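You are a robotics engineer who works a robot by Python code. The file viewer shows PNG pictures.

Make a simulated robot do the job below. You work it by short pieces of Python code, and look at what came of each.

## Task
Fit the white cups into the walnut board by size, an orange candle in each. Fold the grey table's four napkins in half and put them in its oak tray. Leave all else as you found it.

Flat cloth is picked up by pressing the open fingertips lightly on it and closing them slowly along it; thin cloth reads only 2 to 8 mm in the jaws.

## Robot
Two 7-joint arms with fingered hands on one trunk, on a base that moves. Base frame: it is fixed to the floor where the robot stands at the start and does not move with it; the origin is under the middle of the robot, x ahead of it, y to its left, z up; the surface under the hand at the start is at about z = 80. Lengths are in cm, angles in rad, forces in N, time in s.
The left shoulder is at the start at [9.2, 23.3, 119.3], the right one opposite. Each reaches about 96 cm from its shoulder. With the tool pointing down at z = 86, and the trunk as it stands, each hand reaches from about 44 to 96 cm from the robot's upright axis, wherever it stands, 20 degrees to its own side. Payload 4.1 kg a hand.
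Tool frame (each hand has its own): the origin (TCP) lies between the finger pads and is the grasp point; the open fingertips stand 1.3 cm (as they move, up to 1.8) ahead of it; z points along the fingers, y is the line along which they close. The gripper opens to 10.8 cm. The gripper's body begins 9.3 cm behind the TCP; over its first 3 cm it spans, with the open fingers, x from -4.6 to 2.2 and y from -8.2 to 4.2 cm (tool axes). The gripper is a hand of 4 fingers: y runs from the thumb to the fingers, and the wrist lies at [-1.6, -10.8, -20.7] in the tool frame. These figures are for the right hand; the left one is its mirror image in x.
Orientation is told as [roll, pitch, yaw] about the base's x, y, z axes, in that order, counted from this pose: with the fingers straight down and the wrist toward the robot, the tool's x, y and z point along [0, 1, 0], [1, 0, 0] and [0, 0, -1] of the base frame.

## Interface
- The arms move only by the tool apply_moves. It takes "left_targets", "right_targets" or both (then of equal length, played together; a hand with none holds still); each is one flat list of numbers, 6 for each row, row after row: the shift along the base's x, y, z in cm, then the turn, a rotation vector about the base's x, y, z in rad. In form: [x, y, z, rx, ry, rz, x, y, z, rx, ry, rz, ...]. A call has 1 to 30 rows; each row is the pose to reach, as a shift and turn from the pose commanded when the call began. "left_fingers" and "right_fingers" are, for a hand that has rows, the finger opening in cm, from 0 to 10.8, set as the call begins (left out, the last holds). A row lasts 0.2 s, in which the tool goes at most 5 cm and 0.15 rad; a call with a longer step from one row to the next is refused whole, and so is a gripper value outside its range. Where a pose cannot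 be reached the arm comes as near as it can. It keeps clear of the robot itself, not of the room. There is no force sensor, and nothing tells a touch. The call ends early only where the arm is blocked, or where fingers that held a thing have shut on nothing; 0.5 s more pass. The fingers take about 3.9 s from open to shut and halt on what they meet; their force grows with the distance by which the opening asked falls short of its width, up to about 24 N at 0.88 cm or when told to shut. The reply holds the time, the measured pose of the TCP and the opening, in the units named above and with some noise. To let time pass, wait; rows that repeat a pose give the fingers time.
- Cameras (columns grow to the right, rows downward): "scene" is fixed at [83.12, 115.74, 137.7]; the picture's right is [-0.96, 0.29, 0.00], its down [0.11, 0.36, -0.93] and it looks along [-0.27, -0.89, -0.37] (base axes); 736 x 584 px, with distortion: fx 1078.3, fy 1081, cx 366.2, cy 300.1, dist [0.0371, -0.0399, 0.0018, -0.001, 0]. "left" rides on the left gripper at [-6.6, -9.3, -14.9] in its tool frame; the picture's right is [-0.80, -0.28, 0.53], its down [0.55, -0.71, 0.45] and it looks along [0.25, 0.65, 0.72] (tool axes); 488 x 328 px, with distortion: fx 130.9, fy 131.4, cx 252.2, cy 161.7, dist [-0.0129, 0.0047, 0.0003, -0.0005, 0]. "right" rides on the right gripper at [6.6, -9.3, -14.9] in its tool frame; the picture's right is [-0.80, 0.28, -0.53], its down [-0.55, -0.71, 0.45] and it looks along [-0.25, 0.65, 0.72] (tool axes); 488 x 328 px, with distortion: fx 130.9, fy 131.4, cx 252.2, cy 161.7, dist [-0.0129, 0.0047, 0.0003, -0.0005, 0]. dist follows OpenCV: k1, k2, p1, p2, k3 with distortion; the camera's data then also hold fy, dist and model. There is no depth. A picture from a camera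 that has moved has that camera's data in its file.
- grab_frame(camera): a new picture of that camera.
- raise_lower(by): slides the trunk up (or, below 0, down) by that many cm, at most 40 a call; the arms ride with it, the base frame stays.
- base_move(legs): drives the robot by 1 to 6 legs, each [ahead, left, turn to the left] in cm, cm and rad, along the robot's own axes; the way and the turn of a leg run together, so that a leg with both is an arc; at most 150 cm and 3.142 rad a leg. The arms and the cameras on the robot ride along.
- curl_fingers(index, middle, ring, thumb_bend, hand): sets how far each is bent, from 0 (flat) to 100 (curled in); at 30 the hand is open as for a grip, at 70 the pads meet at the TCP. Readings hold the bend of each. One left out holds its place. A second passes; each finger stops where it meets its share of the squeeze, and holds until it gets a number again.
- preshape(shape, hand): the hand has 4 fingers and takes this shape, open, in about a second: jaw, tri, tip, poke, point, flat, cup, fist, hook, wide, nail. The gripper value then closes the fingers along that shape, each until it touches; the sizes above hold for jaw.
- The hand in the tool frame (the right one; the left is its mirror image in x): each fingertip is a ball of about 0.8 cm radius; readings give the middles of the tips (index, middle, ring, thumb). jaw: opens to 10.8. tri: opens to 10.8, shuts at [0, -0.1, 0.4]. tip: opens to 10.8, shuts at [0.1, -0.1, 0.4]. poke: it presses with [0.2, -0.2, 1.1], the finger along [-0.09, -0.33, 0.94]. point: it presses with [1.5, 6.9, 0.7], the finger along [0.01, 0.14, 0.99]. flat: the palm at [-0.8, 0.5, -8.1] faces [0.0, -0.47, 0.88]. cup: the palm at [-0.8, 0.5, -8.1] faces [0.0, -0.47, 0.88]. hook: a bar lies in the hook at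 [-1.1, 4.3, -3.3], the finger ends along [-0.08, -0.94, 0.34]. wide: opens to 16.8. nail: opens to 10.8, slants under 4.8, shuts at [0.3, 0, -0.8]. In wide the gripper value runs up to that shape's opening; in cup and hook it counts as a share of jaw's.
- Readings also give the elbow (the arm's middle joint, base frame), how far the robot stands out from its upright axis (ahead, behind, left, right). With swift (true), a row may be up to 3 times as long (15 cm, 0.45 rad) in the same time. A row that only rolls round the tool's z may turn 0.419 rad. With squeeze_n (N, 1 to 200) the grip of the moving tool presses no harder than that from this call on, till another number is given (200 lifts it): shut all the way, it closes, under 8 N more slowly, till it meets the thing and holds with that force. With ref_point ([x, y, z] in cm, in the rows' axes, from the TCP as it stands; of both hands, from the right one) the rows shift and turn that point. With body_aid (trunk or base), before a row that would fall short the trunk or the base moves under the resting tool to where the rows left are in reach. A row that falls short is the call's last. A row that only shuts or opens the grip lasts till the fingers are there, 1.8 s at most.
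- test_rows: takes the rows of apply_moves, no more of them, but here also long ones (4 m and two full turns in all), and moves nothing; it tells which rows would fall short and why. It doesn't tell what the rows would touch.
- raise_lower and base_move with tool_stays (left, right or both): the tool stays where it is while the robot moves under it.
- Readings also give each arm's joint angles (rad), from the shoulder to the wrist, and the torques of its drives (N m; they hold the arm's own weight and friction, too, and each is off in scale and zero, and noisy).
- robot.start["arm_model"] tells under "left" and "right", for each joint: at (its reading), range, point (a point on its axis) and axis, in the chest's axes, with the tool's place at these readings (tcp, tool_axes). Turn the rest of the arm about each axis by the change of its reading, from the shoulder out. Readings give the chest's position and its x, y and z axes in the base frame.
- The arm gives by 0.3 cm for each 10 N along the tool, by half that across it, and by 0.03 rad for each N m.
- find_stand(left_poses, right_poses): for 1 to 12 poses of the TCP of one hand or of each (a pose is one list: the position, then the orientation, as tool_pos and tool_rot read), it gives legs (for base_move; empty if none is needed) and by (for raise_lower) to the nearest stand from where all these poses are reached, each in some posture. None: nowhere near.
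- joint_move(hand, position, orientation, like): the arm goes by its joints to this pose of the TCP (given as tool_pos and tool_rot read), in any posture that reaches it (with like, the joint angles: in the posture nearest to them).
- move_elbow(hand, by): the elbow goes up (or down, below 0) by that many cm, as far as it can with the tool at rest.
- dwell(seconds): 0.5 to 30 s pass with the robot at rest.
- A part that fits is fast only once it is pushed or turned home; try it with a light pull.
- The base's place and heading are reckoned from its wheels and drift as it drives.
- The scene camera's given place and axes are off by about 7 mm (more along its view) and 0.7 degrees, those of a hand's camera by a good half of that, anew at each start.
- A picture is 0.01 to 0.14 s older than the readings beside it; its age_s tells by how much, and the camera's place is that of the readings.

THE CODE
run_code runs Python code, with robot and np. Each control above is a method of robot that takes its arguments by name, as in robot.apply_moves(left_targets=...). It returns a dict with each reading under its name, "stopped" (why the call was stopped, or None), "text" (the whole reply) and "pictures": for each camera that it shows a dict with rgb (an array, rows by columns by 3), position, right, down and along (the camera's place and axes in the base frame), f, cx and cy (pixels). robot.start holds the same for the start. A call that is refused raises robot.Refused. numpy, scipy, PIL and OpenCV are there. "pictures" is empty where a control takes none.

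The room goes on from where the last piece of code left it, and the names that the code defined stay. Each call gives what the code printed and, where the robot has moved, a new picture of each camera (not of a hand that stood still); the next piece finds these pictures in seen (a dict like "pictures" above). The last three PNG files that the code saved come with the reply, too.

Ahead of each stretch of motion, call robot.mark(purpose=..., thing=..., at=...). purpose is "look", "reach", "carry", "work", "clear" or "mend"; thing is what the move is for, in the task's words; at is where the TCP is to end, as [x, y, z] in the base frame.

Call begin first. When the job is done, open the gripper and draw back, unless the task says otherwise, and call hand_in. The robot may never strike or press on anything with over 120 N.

Request:
begin()

```text
The code runs in /workdir/runs/start0.
time_s: 0.0
left_tool_pos: [67.46, 0.53, 102.34]
left_tool_rot: [0.002, 0.0, 0.0]
left_opening: 10.76
left_shape: jaw
left_bend: [30.0, 30.0, 30.0, 30.0]
left_fingertips: [[-0.95, 6.09, 0.45], [1.03, 6.2, 0.41], [2.77, 6.17, -0.04], [0.71, -6.13, 0.14]]
left_joint angles: [1.541, 0.67, -1.162, 1.545, -2.094, 1.443, -1.948]
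left_joint torques: [28.62, 6.31, 14.12, -0.43, 0.09, -0.52, 0.08]
left_elbow: [45.9, 33.9, 122.8]
right_tool_pos: [38.75, -54.47, 98.2]
right_tool_rot: [0.002, 0.0, 0.0]
right_opening: 10.79
right_shape: jaw
right_bend: [30.0, 30.0, 30.0, 30.0]
right_fingertips: [[0.92, 6.14, 0.45], [-1.05, 6.12, 0.44], [-2.79, 6.17, -0.06], [-0.68, -6.13, 0.25]]
right_joint angles: [-0.164, 2.56, -0.674, 2.061, -2.311, -0.236, -1.705]
right_joint torques: [10.41, 16.23, 4.87, -3.97, 0.06, -0.1, 0.09]
right_elbow: [12.8, -46.8, 147.6]
trunk travel left (down, up): [-68.0, 26.0]
robot x, y, heading: [-0.08, -0.04, 0.002]
stands out: [76.0, 29.0, 41.0, 62.0]
chest position: [0.42, -0.18, 117.29]
chest axes: [[1.0, 0.0, -0.0036], [0.0, 1.0, 0.0015], [0.0036, -0.0015, 1.0]]
at 0 s; pictures: scene, right, left
```

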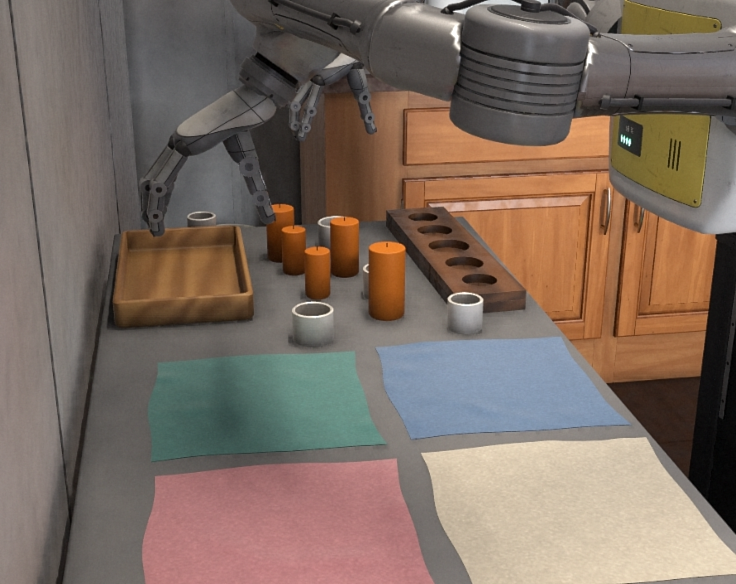

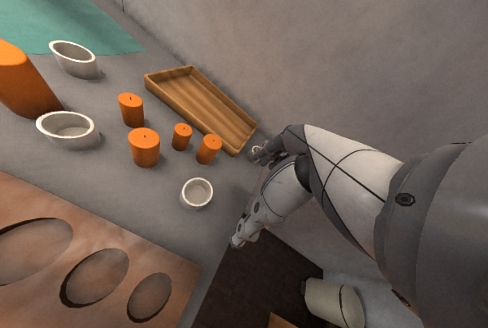

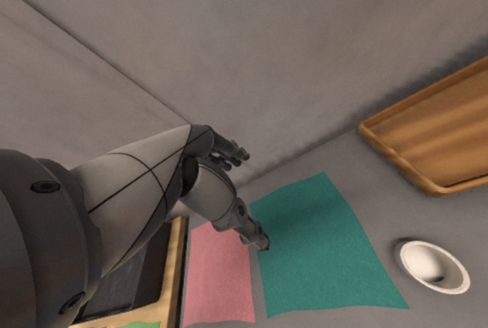

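```python
import numpy as np, cv2, json, os, time
from PIL import Image
S=robot.start
for k,v in S.items():
    if k not in ('pictures','text'): print(k, v)
for c,p in S['pictures'].items():
    print(c,{k:(v if k!='rgb' else v.shape) for k,v in p.items()})
def save(p,name,scale=2,crop=None):
    im=p['rgb'] if isinstance(p,dict) else p
    if crop: im=im[crop[1]:crop[3],crop[0]:crop[2]]
    im=cv2.resize(np.ascontiguousarray(im),None,fx=scale,fy=scale,interpolation=cv2.INTER_CUBIC)
    Image.fromarray(im).save(name)
P0=S['pictures']
save(P0['scene'],'a.png',3,(90,170,560,370))
save(P0['right'],'b.png',3)
save(P0['left'],'c.png',3)
print(os.getcwd(), os.listdir('.'))
```

```text
stopped None
time_s 0.0
left_tool_pos [67.46, 0.53, 102.34]
left_tool_rot [0.002, 0.0, 0.0]
left_opening 10.76
left_shape jaw
left_bend [30.0, 30.0, 30.0, 30.0]
left_fingertips [[-0.95, 6.09, 0.45], [1.03, 6.2, 0.41], [2.77, 6.17, -0.04], [0.71, -6.13, 0.14]]
left_joint angles [1.541, 0.67, -1.162, 1.545, -2.094, 1.443, -1.948]
left_joint torques [28.62, 6.31, 14.12, -0.43, 0.09, -0.52, 0.08]
left_elbow [45.9, 33.9, 122.8]
right_tool_pos [38.75, -54.47, 98.2]
right_tool_rot [0.002, 0.0, 0.0]
right_opening 10.79
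right_shape jaw
right_bend [30.0, 30.0, 30.0, 30.0]
right_fingertips [[0.92, 6.14, 0.45], [-1.05, 6.12, 0.44], [-2.79, 6.17, -0.06], [-0.68, -6.13, 0.25]]
right_joint angles [-0.164, 2.56, -0.674, 2.061, -2.311, -0.236, -1.705]
right_joint torques [10.41, 16.23, 4.87, -3.97, 0.06, -0.1, 0.09]
right_elbow [12.8, -46.8, 147.6]
trunk travel left (down, up) [-68.0, 26.0]
robot x, y, heading [-0.08, -0.04, 0.002]
stands out [76.0, 29.0, 41.0, 62.0]
chest position [0.42, -0.18, 117.29]
chest axes [[1.0, 0.0, -0.0036], [0.0, 1.0, 0.0015], [0.0036, -0.0015, 1.0]]
arm_model {'left': {'at': [1.54025, 0.67038, -1.16204, 1.54392, -2.09492, 1.44286, -1.94831], 'range': [[-1.15192, 2.96706], [-0.40143, 2.56563], [-2.56563, 2.56563], [0.03491, 2.51327], [-2.86234, 2.86234], [-2.00713, 2.00713], [-3.00197, 3.00197]], 'point': [[6.58, 16.74, 0.03], [8.75, 23.48, 2.04], [19.44, 27.55, 2.99], [45.49, 34.11, 5.58], [52.3, 25.57, 7.12], [55.76, 2.48, 6.18], [59.1, 2.47, 1.81]], 'axis': [[0.0011, -0.9558, -0.2941], [0.0271, -0.2939, 0.9554], [-0.9315, -0.3544, -0.0826], [0.1193, -0.0831, -0.9894], [-0.3687, 0.9215, -0.1219], [0.7384, 0.37, 0.5639], [-0.6071, 0.0006, 0.7946]], 'slides': [False, False, False, False, False, False, False], 'tcp': [66.72, 0.84, -14.44], 'tool_axes': [[-0.0008, 1.0, -0.0014], [1.0, 0.0008, 0.0067], [0.0067, -0.0014, -1.0]]}, 'right': {'at': [-0.16319, 2.5604, -0.67422, 2.06106, -2.31134, -0.23649, -1.70501], 'range': [[-1.15192, 2.96706], [-0.40143, 2.56563], [-2.56563, 2.56563], [0.03491, 2.51327], [-2.86234, 2.86234], [-2.00713, 2.00713], [-3.00197, 3.00197]], 'point': [[6.58, -16.39, 0.08], [6.23, -23.74, 0.12], [7.38, -30.06, 9.64], [12.26, -46.57, 30.42], [19.54, -51.39, 23.69], [27.09, -55.76, 2.01], [30.43, -55.77, -2.37]], 'axis': [[-0.0011, -0.9549, 0.297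], [-0.9873, 0.0483, 0.1517], [0.1005, -0.5502, 0.8289], [0.7128, 0.621, 0.3258], [0.565, -0.2333, -0.7914], [-0.7876, 0.1332, -0.6016], [0.6069, -0.0012, -0.7948]], 'slides': [False, False, False, False, False, False, False], 'tcp': [38.05, -54.17, -18.62], 'tool_axes': [[0.0002, 1.0, -0.0013], [1.0, -0.0002, 0.0064], [0.0064, -0.0013, -1.0]]}}
scene {'position': array([ 83.12, 115.74, 137.7 ]), 'right': array([-0.958 ,  0.2869,  0.    ]), 'down': array([ 0.1068,  0.3567, -0.9281]), 'along': array([-0.2663, -0.8891, -0.3724]), 'f': 1078.3, 'cx': 366.2, 'cy': 300.1, 'fy': 1081.0, 'dist': array([ 0.0371, -0.0399,  0.0018, -0.001 ,  0.    ]), 'model': 'radial', 'age_s': 0.066, 'rgb': (584, 736, 3)}
right {'position': array([ 29.4 , -47.97, 113.07]), 'right': array([ 0.2822, -0.799 ,  0.5311]), 'down': array([-0.7063, -0.5476, -0.4486]), 'along': array([ 0.6492, -0.2485, -0.7189]), 'f': 130.9, 'cx': 252.2, 'cy': 161.7, 'fy': 131.4, 'dist': array([-0.0129,  0.0047,  0.0003, -0.0005,  0.    ]), 'model': 'radial', 'age_s': 0.095, 'rgb': (328, 488, 3)}
left {'position': array([ 58.2 ,  -6.11, 117.24]), 'right': array([-0.2831, -0.7968, -0.5337]), 'down': array([-0.7056,  0.55  , -0.447 ]), 'along': array([ 0.6497,  0.25  , -0.718 ]), 'f': 130.9, 'cx': 252.2, 'cy': 161.7, 'fy': 131.4, 'dist': array([-0.0129,  0.0047,  0.0003, -0.0005,  0.    ]), 'model': 'radial', 'age_s': 0.087, 'rgb': (328, 488, 3)}
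/workdir/runs/start0 ['now.json', '.link', '.new', 'a.png', '.mark', 'c.png', '.shown', 'printed.txt', 'pics', 'b.png']
at 0 s; pictures: a.png, b.png, c.png
```

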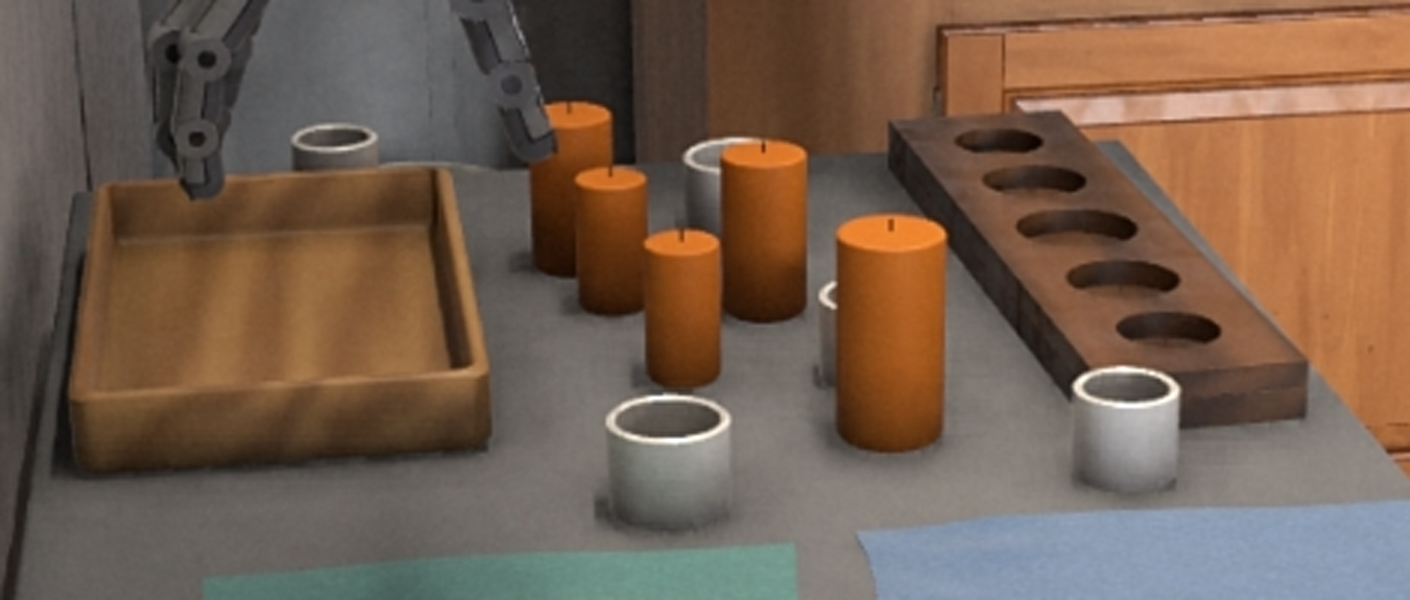

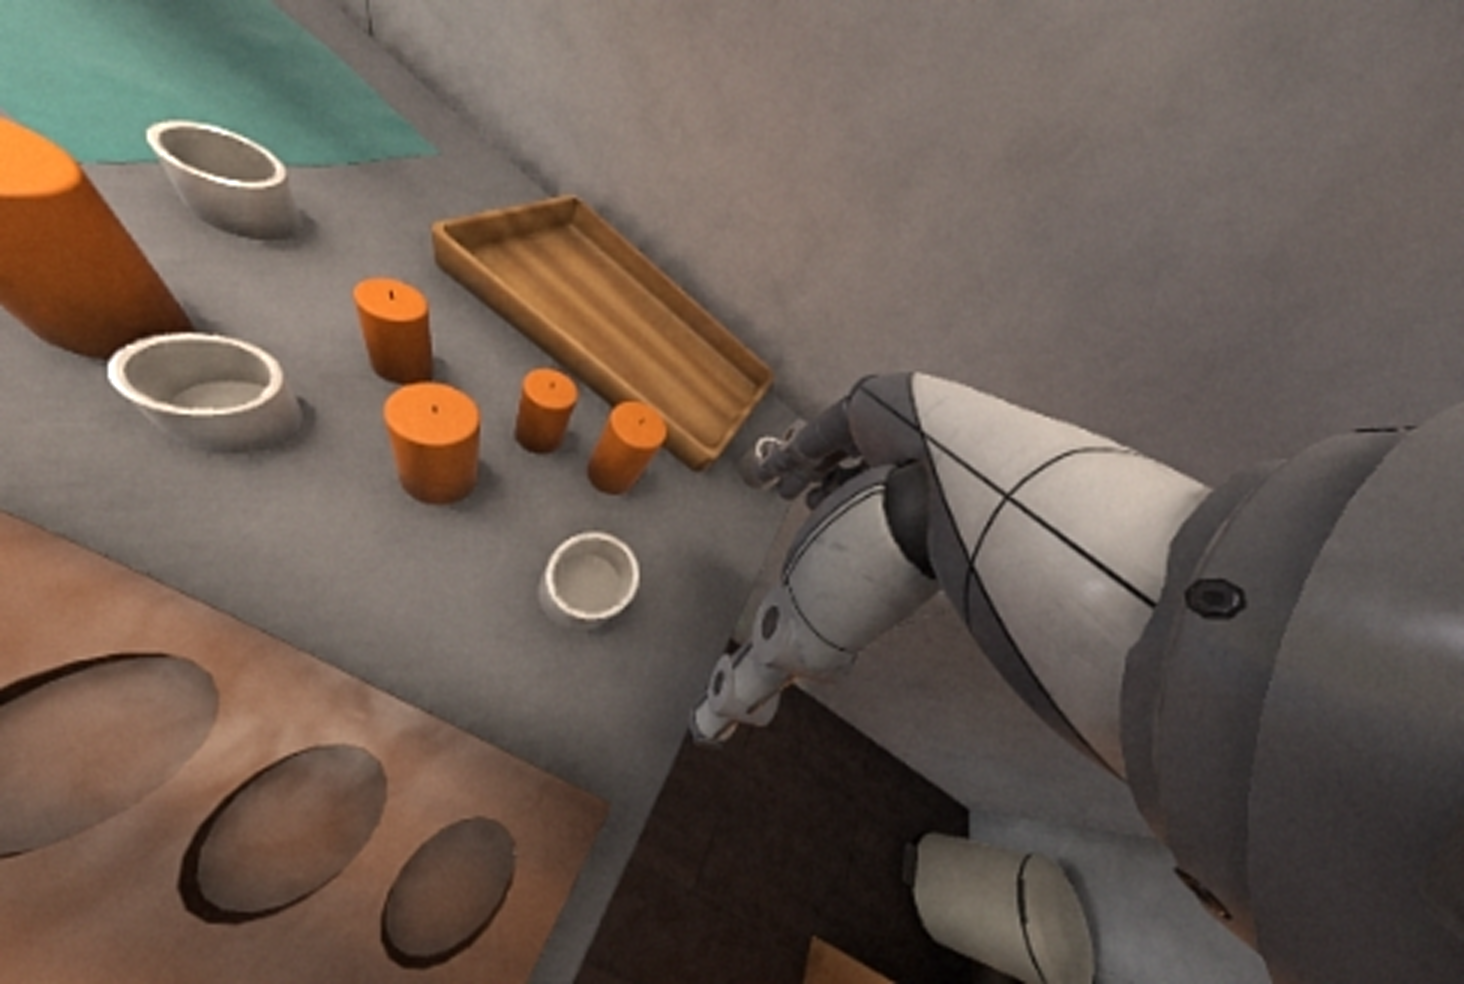

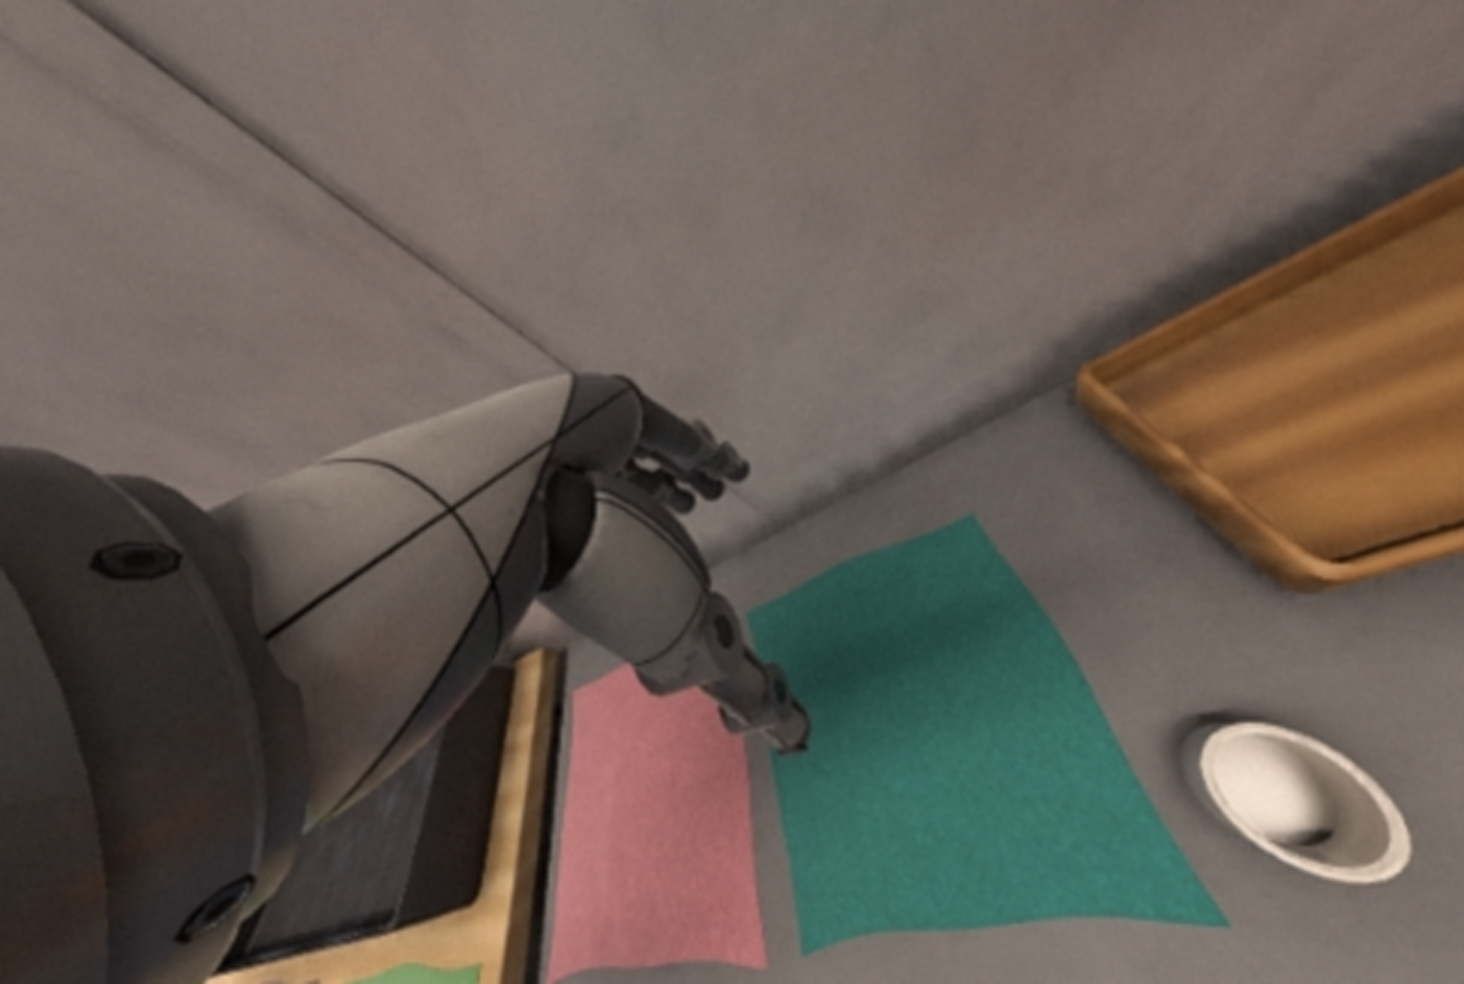

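```python
from scipy.spatial.transform import Rotation as Rot
from scipy.optimize import least_squares
def K(p): return np.array([[p['f'],0,p['cx']],[0,p['fy'],p['cy']],[0,0,1.]])
def Rc(p):
    R=np.array([p['right'],p['down'],p['along']],float)
    u,s,vt=np.linalg.svd(R); return u@vt
def proj(p,X):
    X=np.asarray(X,float); sh=X.shape[:-1]; X=X.reshape(-1,3)
    c=(X-p['position'])@Rc(p).T
    z=np.where(c[:,2]>1e-3,c[:,2],np.nan)
    x=c[:,0]/z;y=c[:,1]/z;k1,k2,p1,p2,k3=p['dist'];r2=x*x+y*y
    f=1+k1*r2+k2*r2*r2+k3*r2**3
    xd=x*f+2*p1*x*y+p2*(r2+2*x*x); yd=y*f+p1*(r2+2*y*y)+2*p2*x*y
    return np.stack([p['f']*xd+p['cx'],p['fy']*yd+p['cy']],-1).reshape(sh+(2,))
def ray(p,uv):
    uv=np.asarray(uv,float).reshape(-1,1,2)
    n=cv2.undistortPointsIter(uv,K(p),np.array(p['dist'],float),None,None,(3,100,1e-9)).reshape(-1,2)
    d=np.c_[n,np.ones(len(n))]@Rc(p)
    return d/np.linalg.norm(d,axis=1,keepdims=True)
def onz(p,uv,z):
    d=ray(p,uv); t=(z-p['position'][2])/d[:,2]
    return np.squeeze(p['position']+d*t[:,None])
def tri(obs):
    A=np.zeros((3,3));b=np.zeros(3)
    for p,uv in obs:
        d=ray(p,uv)[0];M=np.eye(3)-np.outer(d,d);A+=M;b+=M@p['position']
    X=np.linalg.solve(A,b)
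    return X,[np.round(proj(p,X)-uv,1) for p,uv in obs]
def avg(cam,n=6):
    ps=[robot.grab_frame(camera=cam)['pictures'][cam] for i in range(n)]
    q=dict(ps[-1]); q['rgb']=np.mean([p['rgb'].astype(float) for p in ps],0).round().astype(np.uint8)
    for k in ('position','right','down','along'): q[k]=np.mean([p[k] for p in ps],0)
    return q
def ortho(p,z,xr,yr,s=10,grid=5):
    xs=np.arange(xr[1],xr[0],-1/s); ys=np.arange(yr[1],yr[0],-1/s)
    X,Y=np.meshgrid(xs,ys,indexing='ij')
    uv=proj(p,np.stack([X,Y,np.full_like(X,z)],-1)); uv=np.nan_to_num(uv,nan=-10).clip(-100,3000).astype(np.float32)
    im=cv2.remap(p['rgb'],uv[...,0],uv[...,1],cv2.INTER_CUBIC)
    if grid:
        o=im.copy()
        for x in np.arange(np.ceil(xr[0]/grid)*grid,xr[1],grid):
            r=int(round((xr[1]-x)*s)); cv2.line(o,(0,r),(im.shape[1],r),(255,255,0),1)
        for y in np.arange(np.ceil(yr[0]/grid)*grid,yr[1],grid):
            c=int(round((yr[1]-y)*s)); cv2.line(o,(c,0),(c,im.shape[0]),(255,255,0),1)
        im=cv2.addWeighted(im,.75,o,.25,0)
        for x in np.arange(np.ceil(xr[0]/grid)*grid,xr[1],grid):
            r=int(round((xr[1]-x)*s)); cv2.putText(im,'%g'%x,(2,r-2),0,.4,(255,255,0),1)
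        for y in np.arange(np.ceil(yr[0]/grid)*grid,yr[1],grid):
            c=int(round((yr[1]-y)*s)); cv2.putText(im,'%g'%y,(c+2,12),0,.4,(255,255,0),1)
    return im
t=time.time()
A0={c:avg(c) for c in ('scene','left','right')}
print(time.time()-t)
for c,n in zip(('scene','left','right'),'abc'):
    Image.fromarray(ortho(A0[c],80,(20,100),(-75,65),10)).save(n+'.png')
print(os.listdir('pics')[:10])
```

```text
9.632193326950073
['001_scene.png', '014_right.json', '001_right.png', '015_right.json', '016_right.json', '000_scene.png', '000_left.json', '006_scene.png', '018_right.png', '001_right.json']
at 0 s; pictures: a.png, b.png, c.png
```

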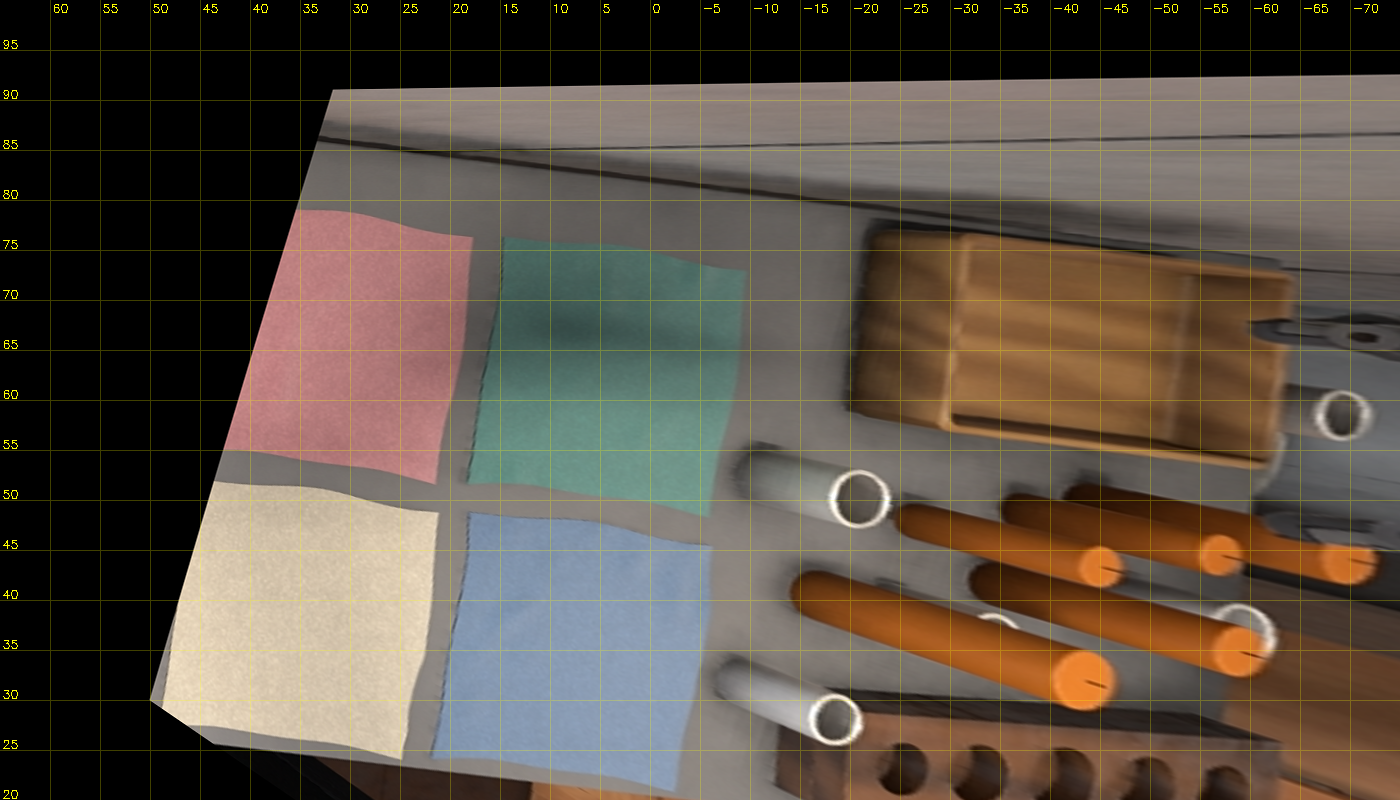

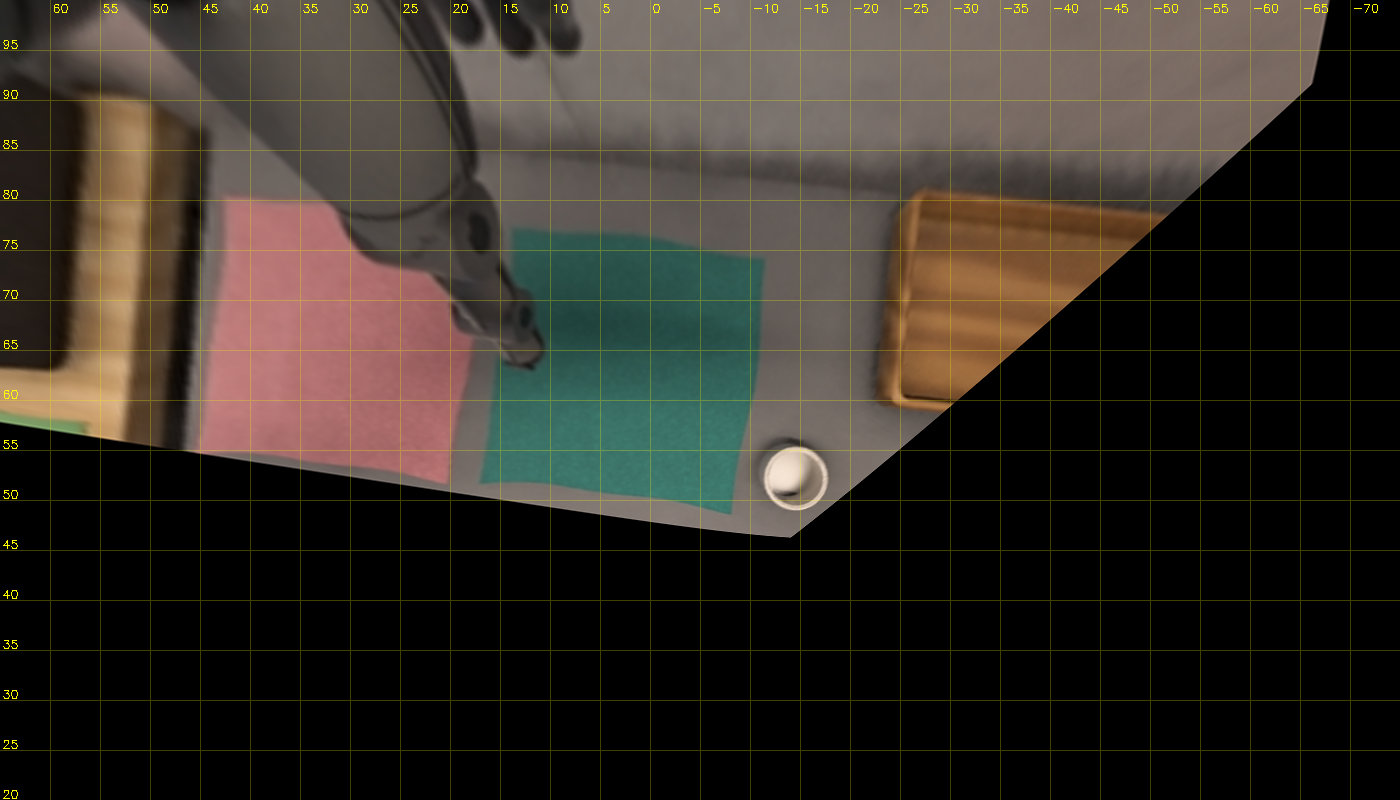

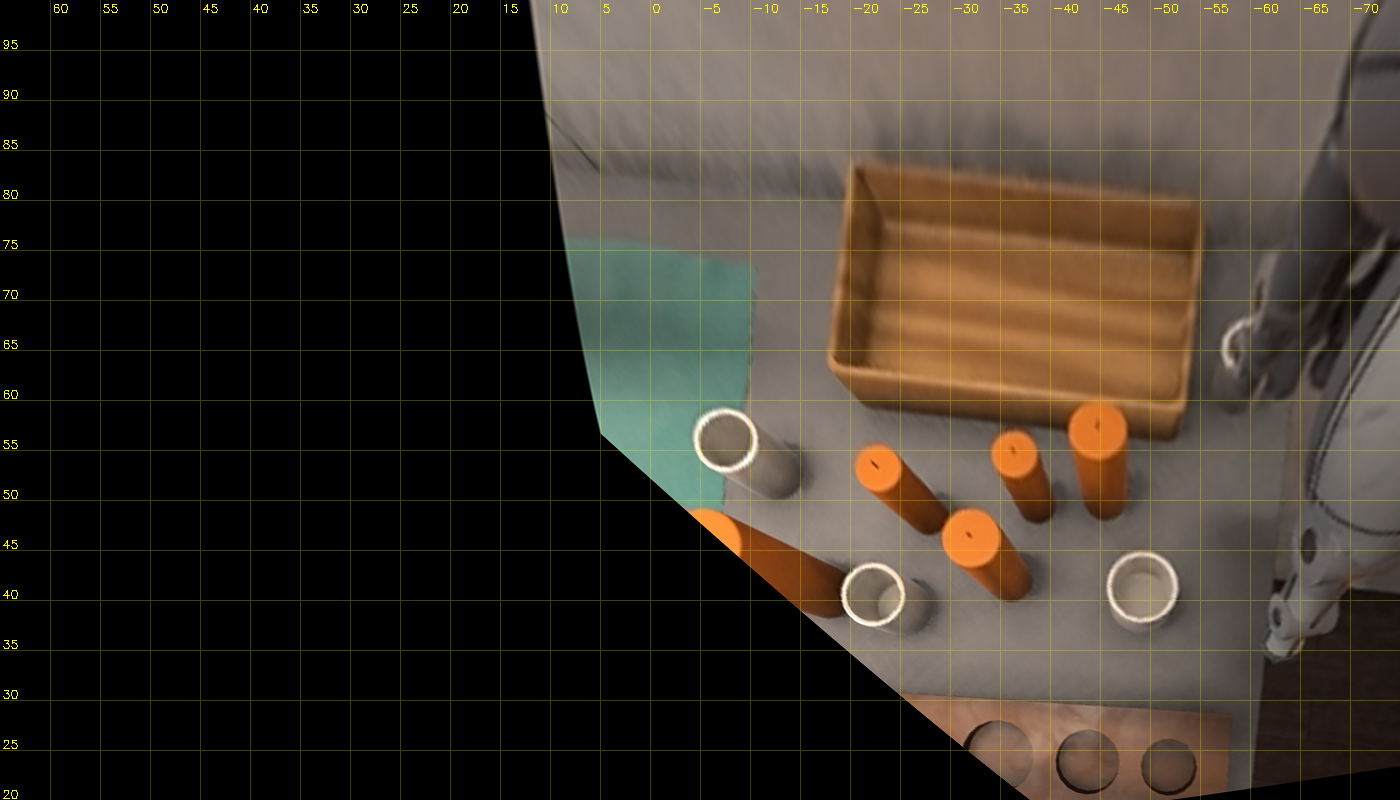

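```python
def zoom(p,crop,scale,name=None,pts=None,curves=None,gamma=1.0,ticks=10):
    im=p['rgb'][crop[1]:crop[3],crop[0]:crop[2]]
    im=cv2.resize(np.ascontiguousarray(im),None,fx=scale,fy=scale,interpolation=cv2.INTER_CUBIC)
    if gamma!=1: im=(255*(im/255.)**gamma).astype(np.uint8)
    f=lambda uv:((np.asarray(uv,float)-crop[:2]+.5)*scale-.5)
    if ticks:
        for u in range((crop[0]//ticks+1)*ticks,crop[2],ticks):
            c=int(f([u,0])[0]); cv2.line(im,(c,0),(c,6),(255,255,0),1); cv2.putText(im,str(u),(c-12,18),0,.35,(255,255,0),1)
        for v in range((crop[1]//ticks+1)*ticks,crop[3],ticks):
            r=int(f([0,v])[1]); cv2.line(im,(0,r),(6,r),(255,255,0),1); cv2.putText(im,str(v),(8,r+4),0,.35,(255,255,0),1)
    for cv in (curves or []):
        q=f(cv); q=q[np.isfinite(q).all(1)&(np.abs(q)<1e4).all(1)]
        if len(q)>1: cv2.polylines(im,[(q*16).astype(np.int32)],False,(0,255,255),1,cv2.LINE_AA,4)
    if pts is not None:
        for q in f(np.reshape(pts,(-1,2))):
            if np.isfinite(q).all() and np.abs(q).max()<1e4: cv2.circle(im,(int(q[0]*16),int(q[1]*16)),24,(255,0,0),-1,cv2.LINE_AA,4)
    if name: Image.fromarray(im).save(name)
    return im
zoom(A0['scene'],(255,195,415,355),8,'a.png',gamma=.8)
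zoom(A0['scene'],(375,195,535,345),8,'b.png',gamma=.7)
zoom(A0['scene'],(100,195,270,335),8,'c.png',gamma=.8)
```

```text
at 0 s; pictures: a.png, b.png, c.png
```

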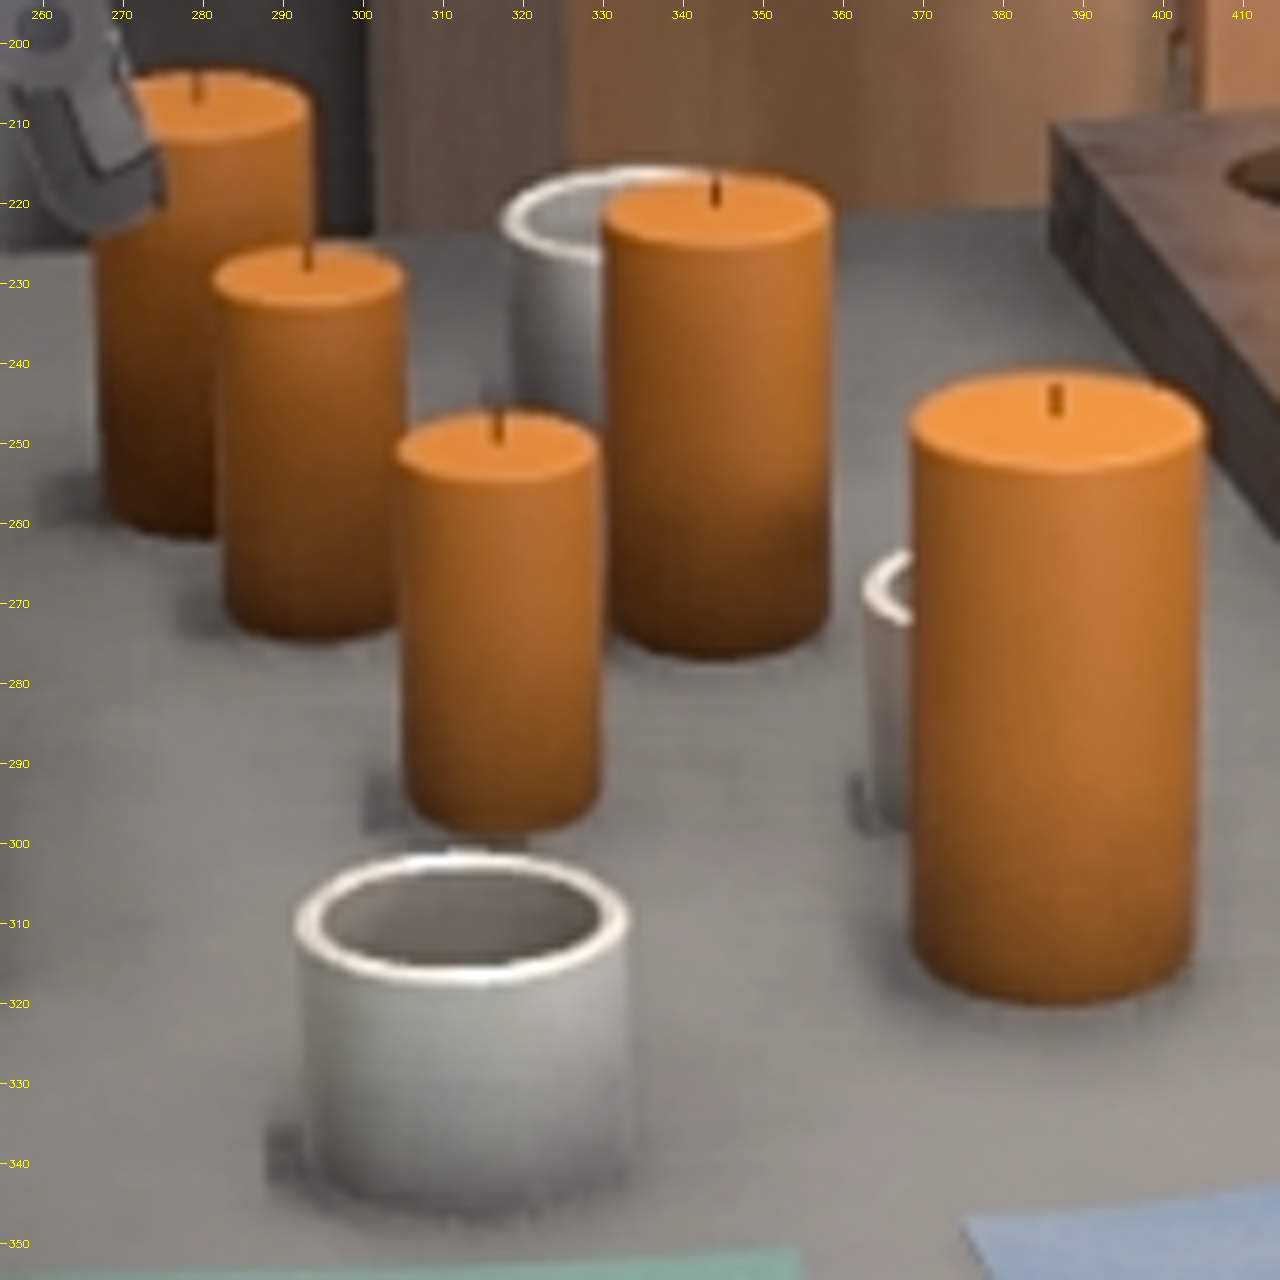

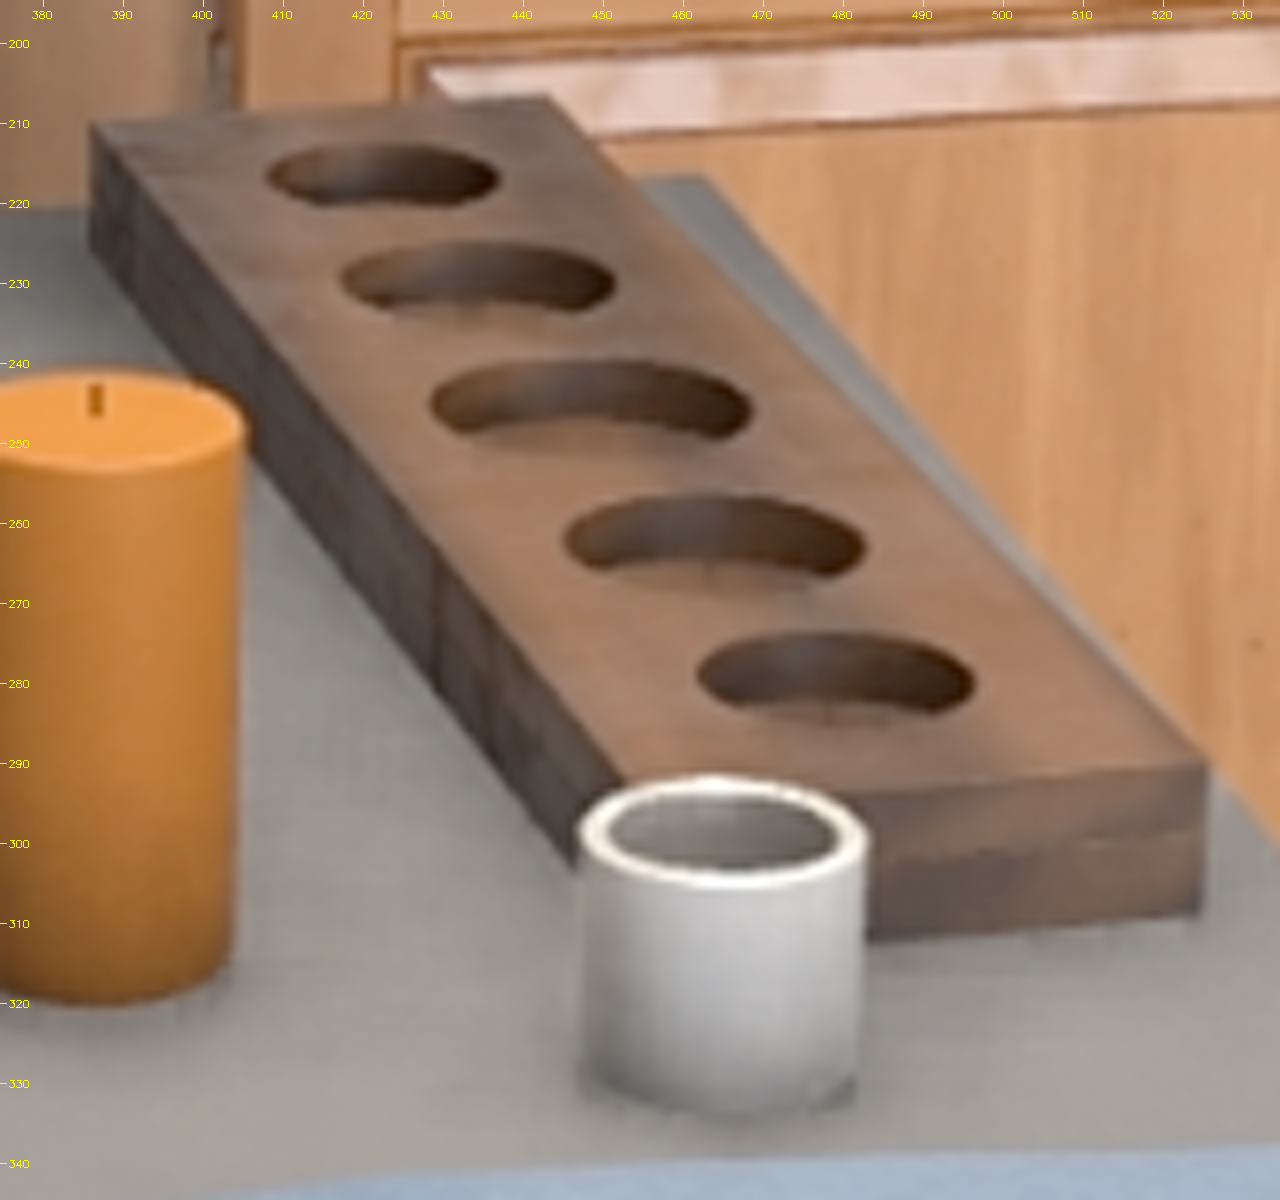

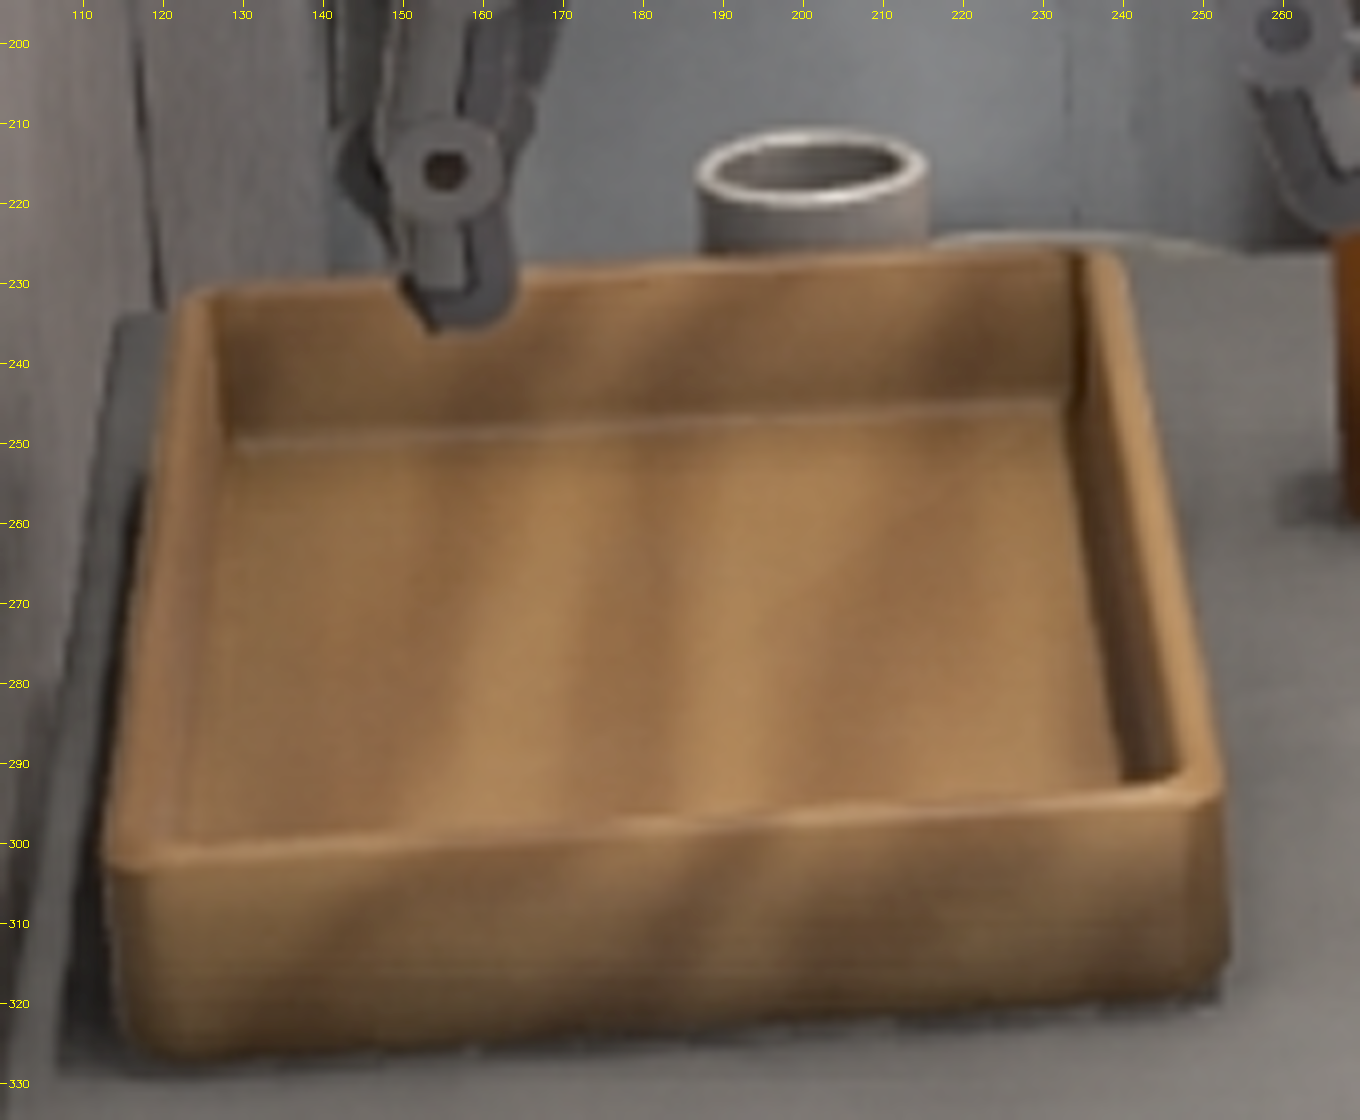

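```python
zoom(A0['right'],(0,30,170,180),8,'a.png',gamma=.8)
zoom(A0['right'],(110,55,280,220),8,'b.png',gamma=.8)
zoom(A0['right'],(0,160,240,328),6,'c.png',gamma=.7)
```

```text
at 0 s; pictures: a.png, b.png, c.png
```

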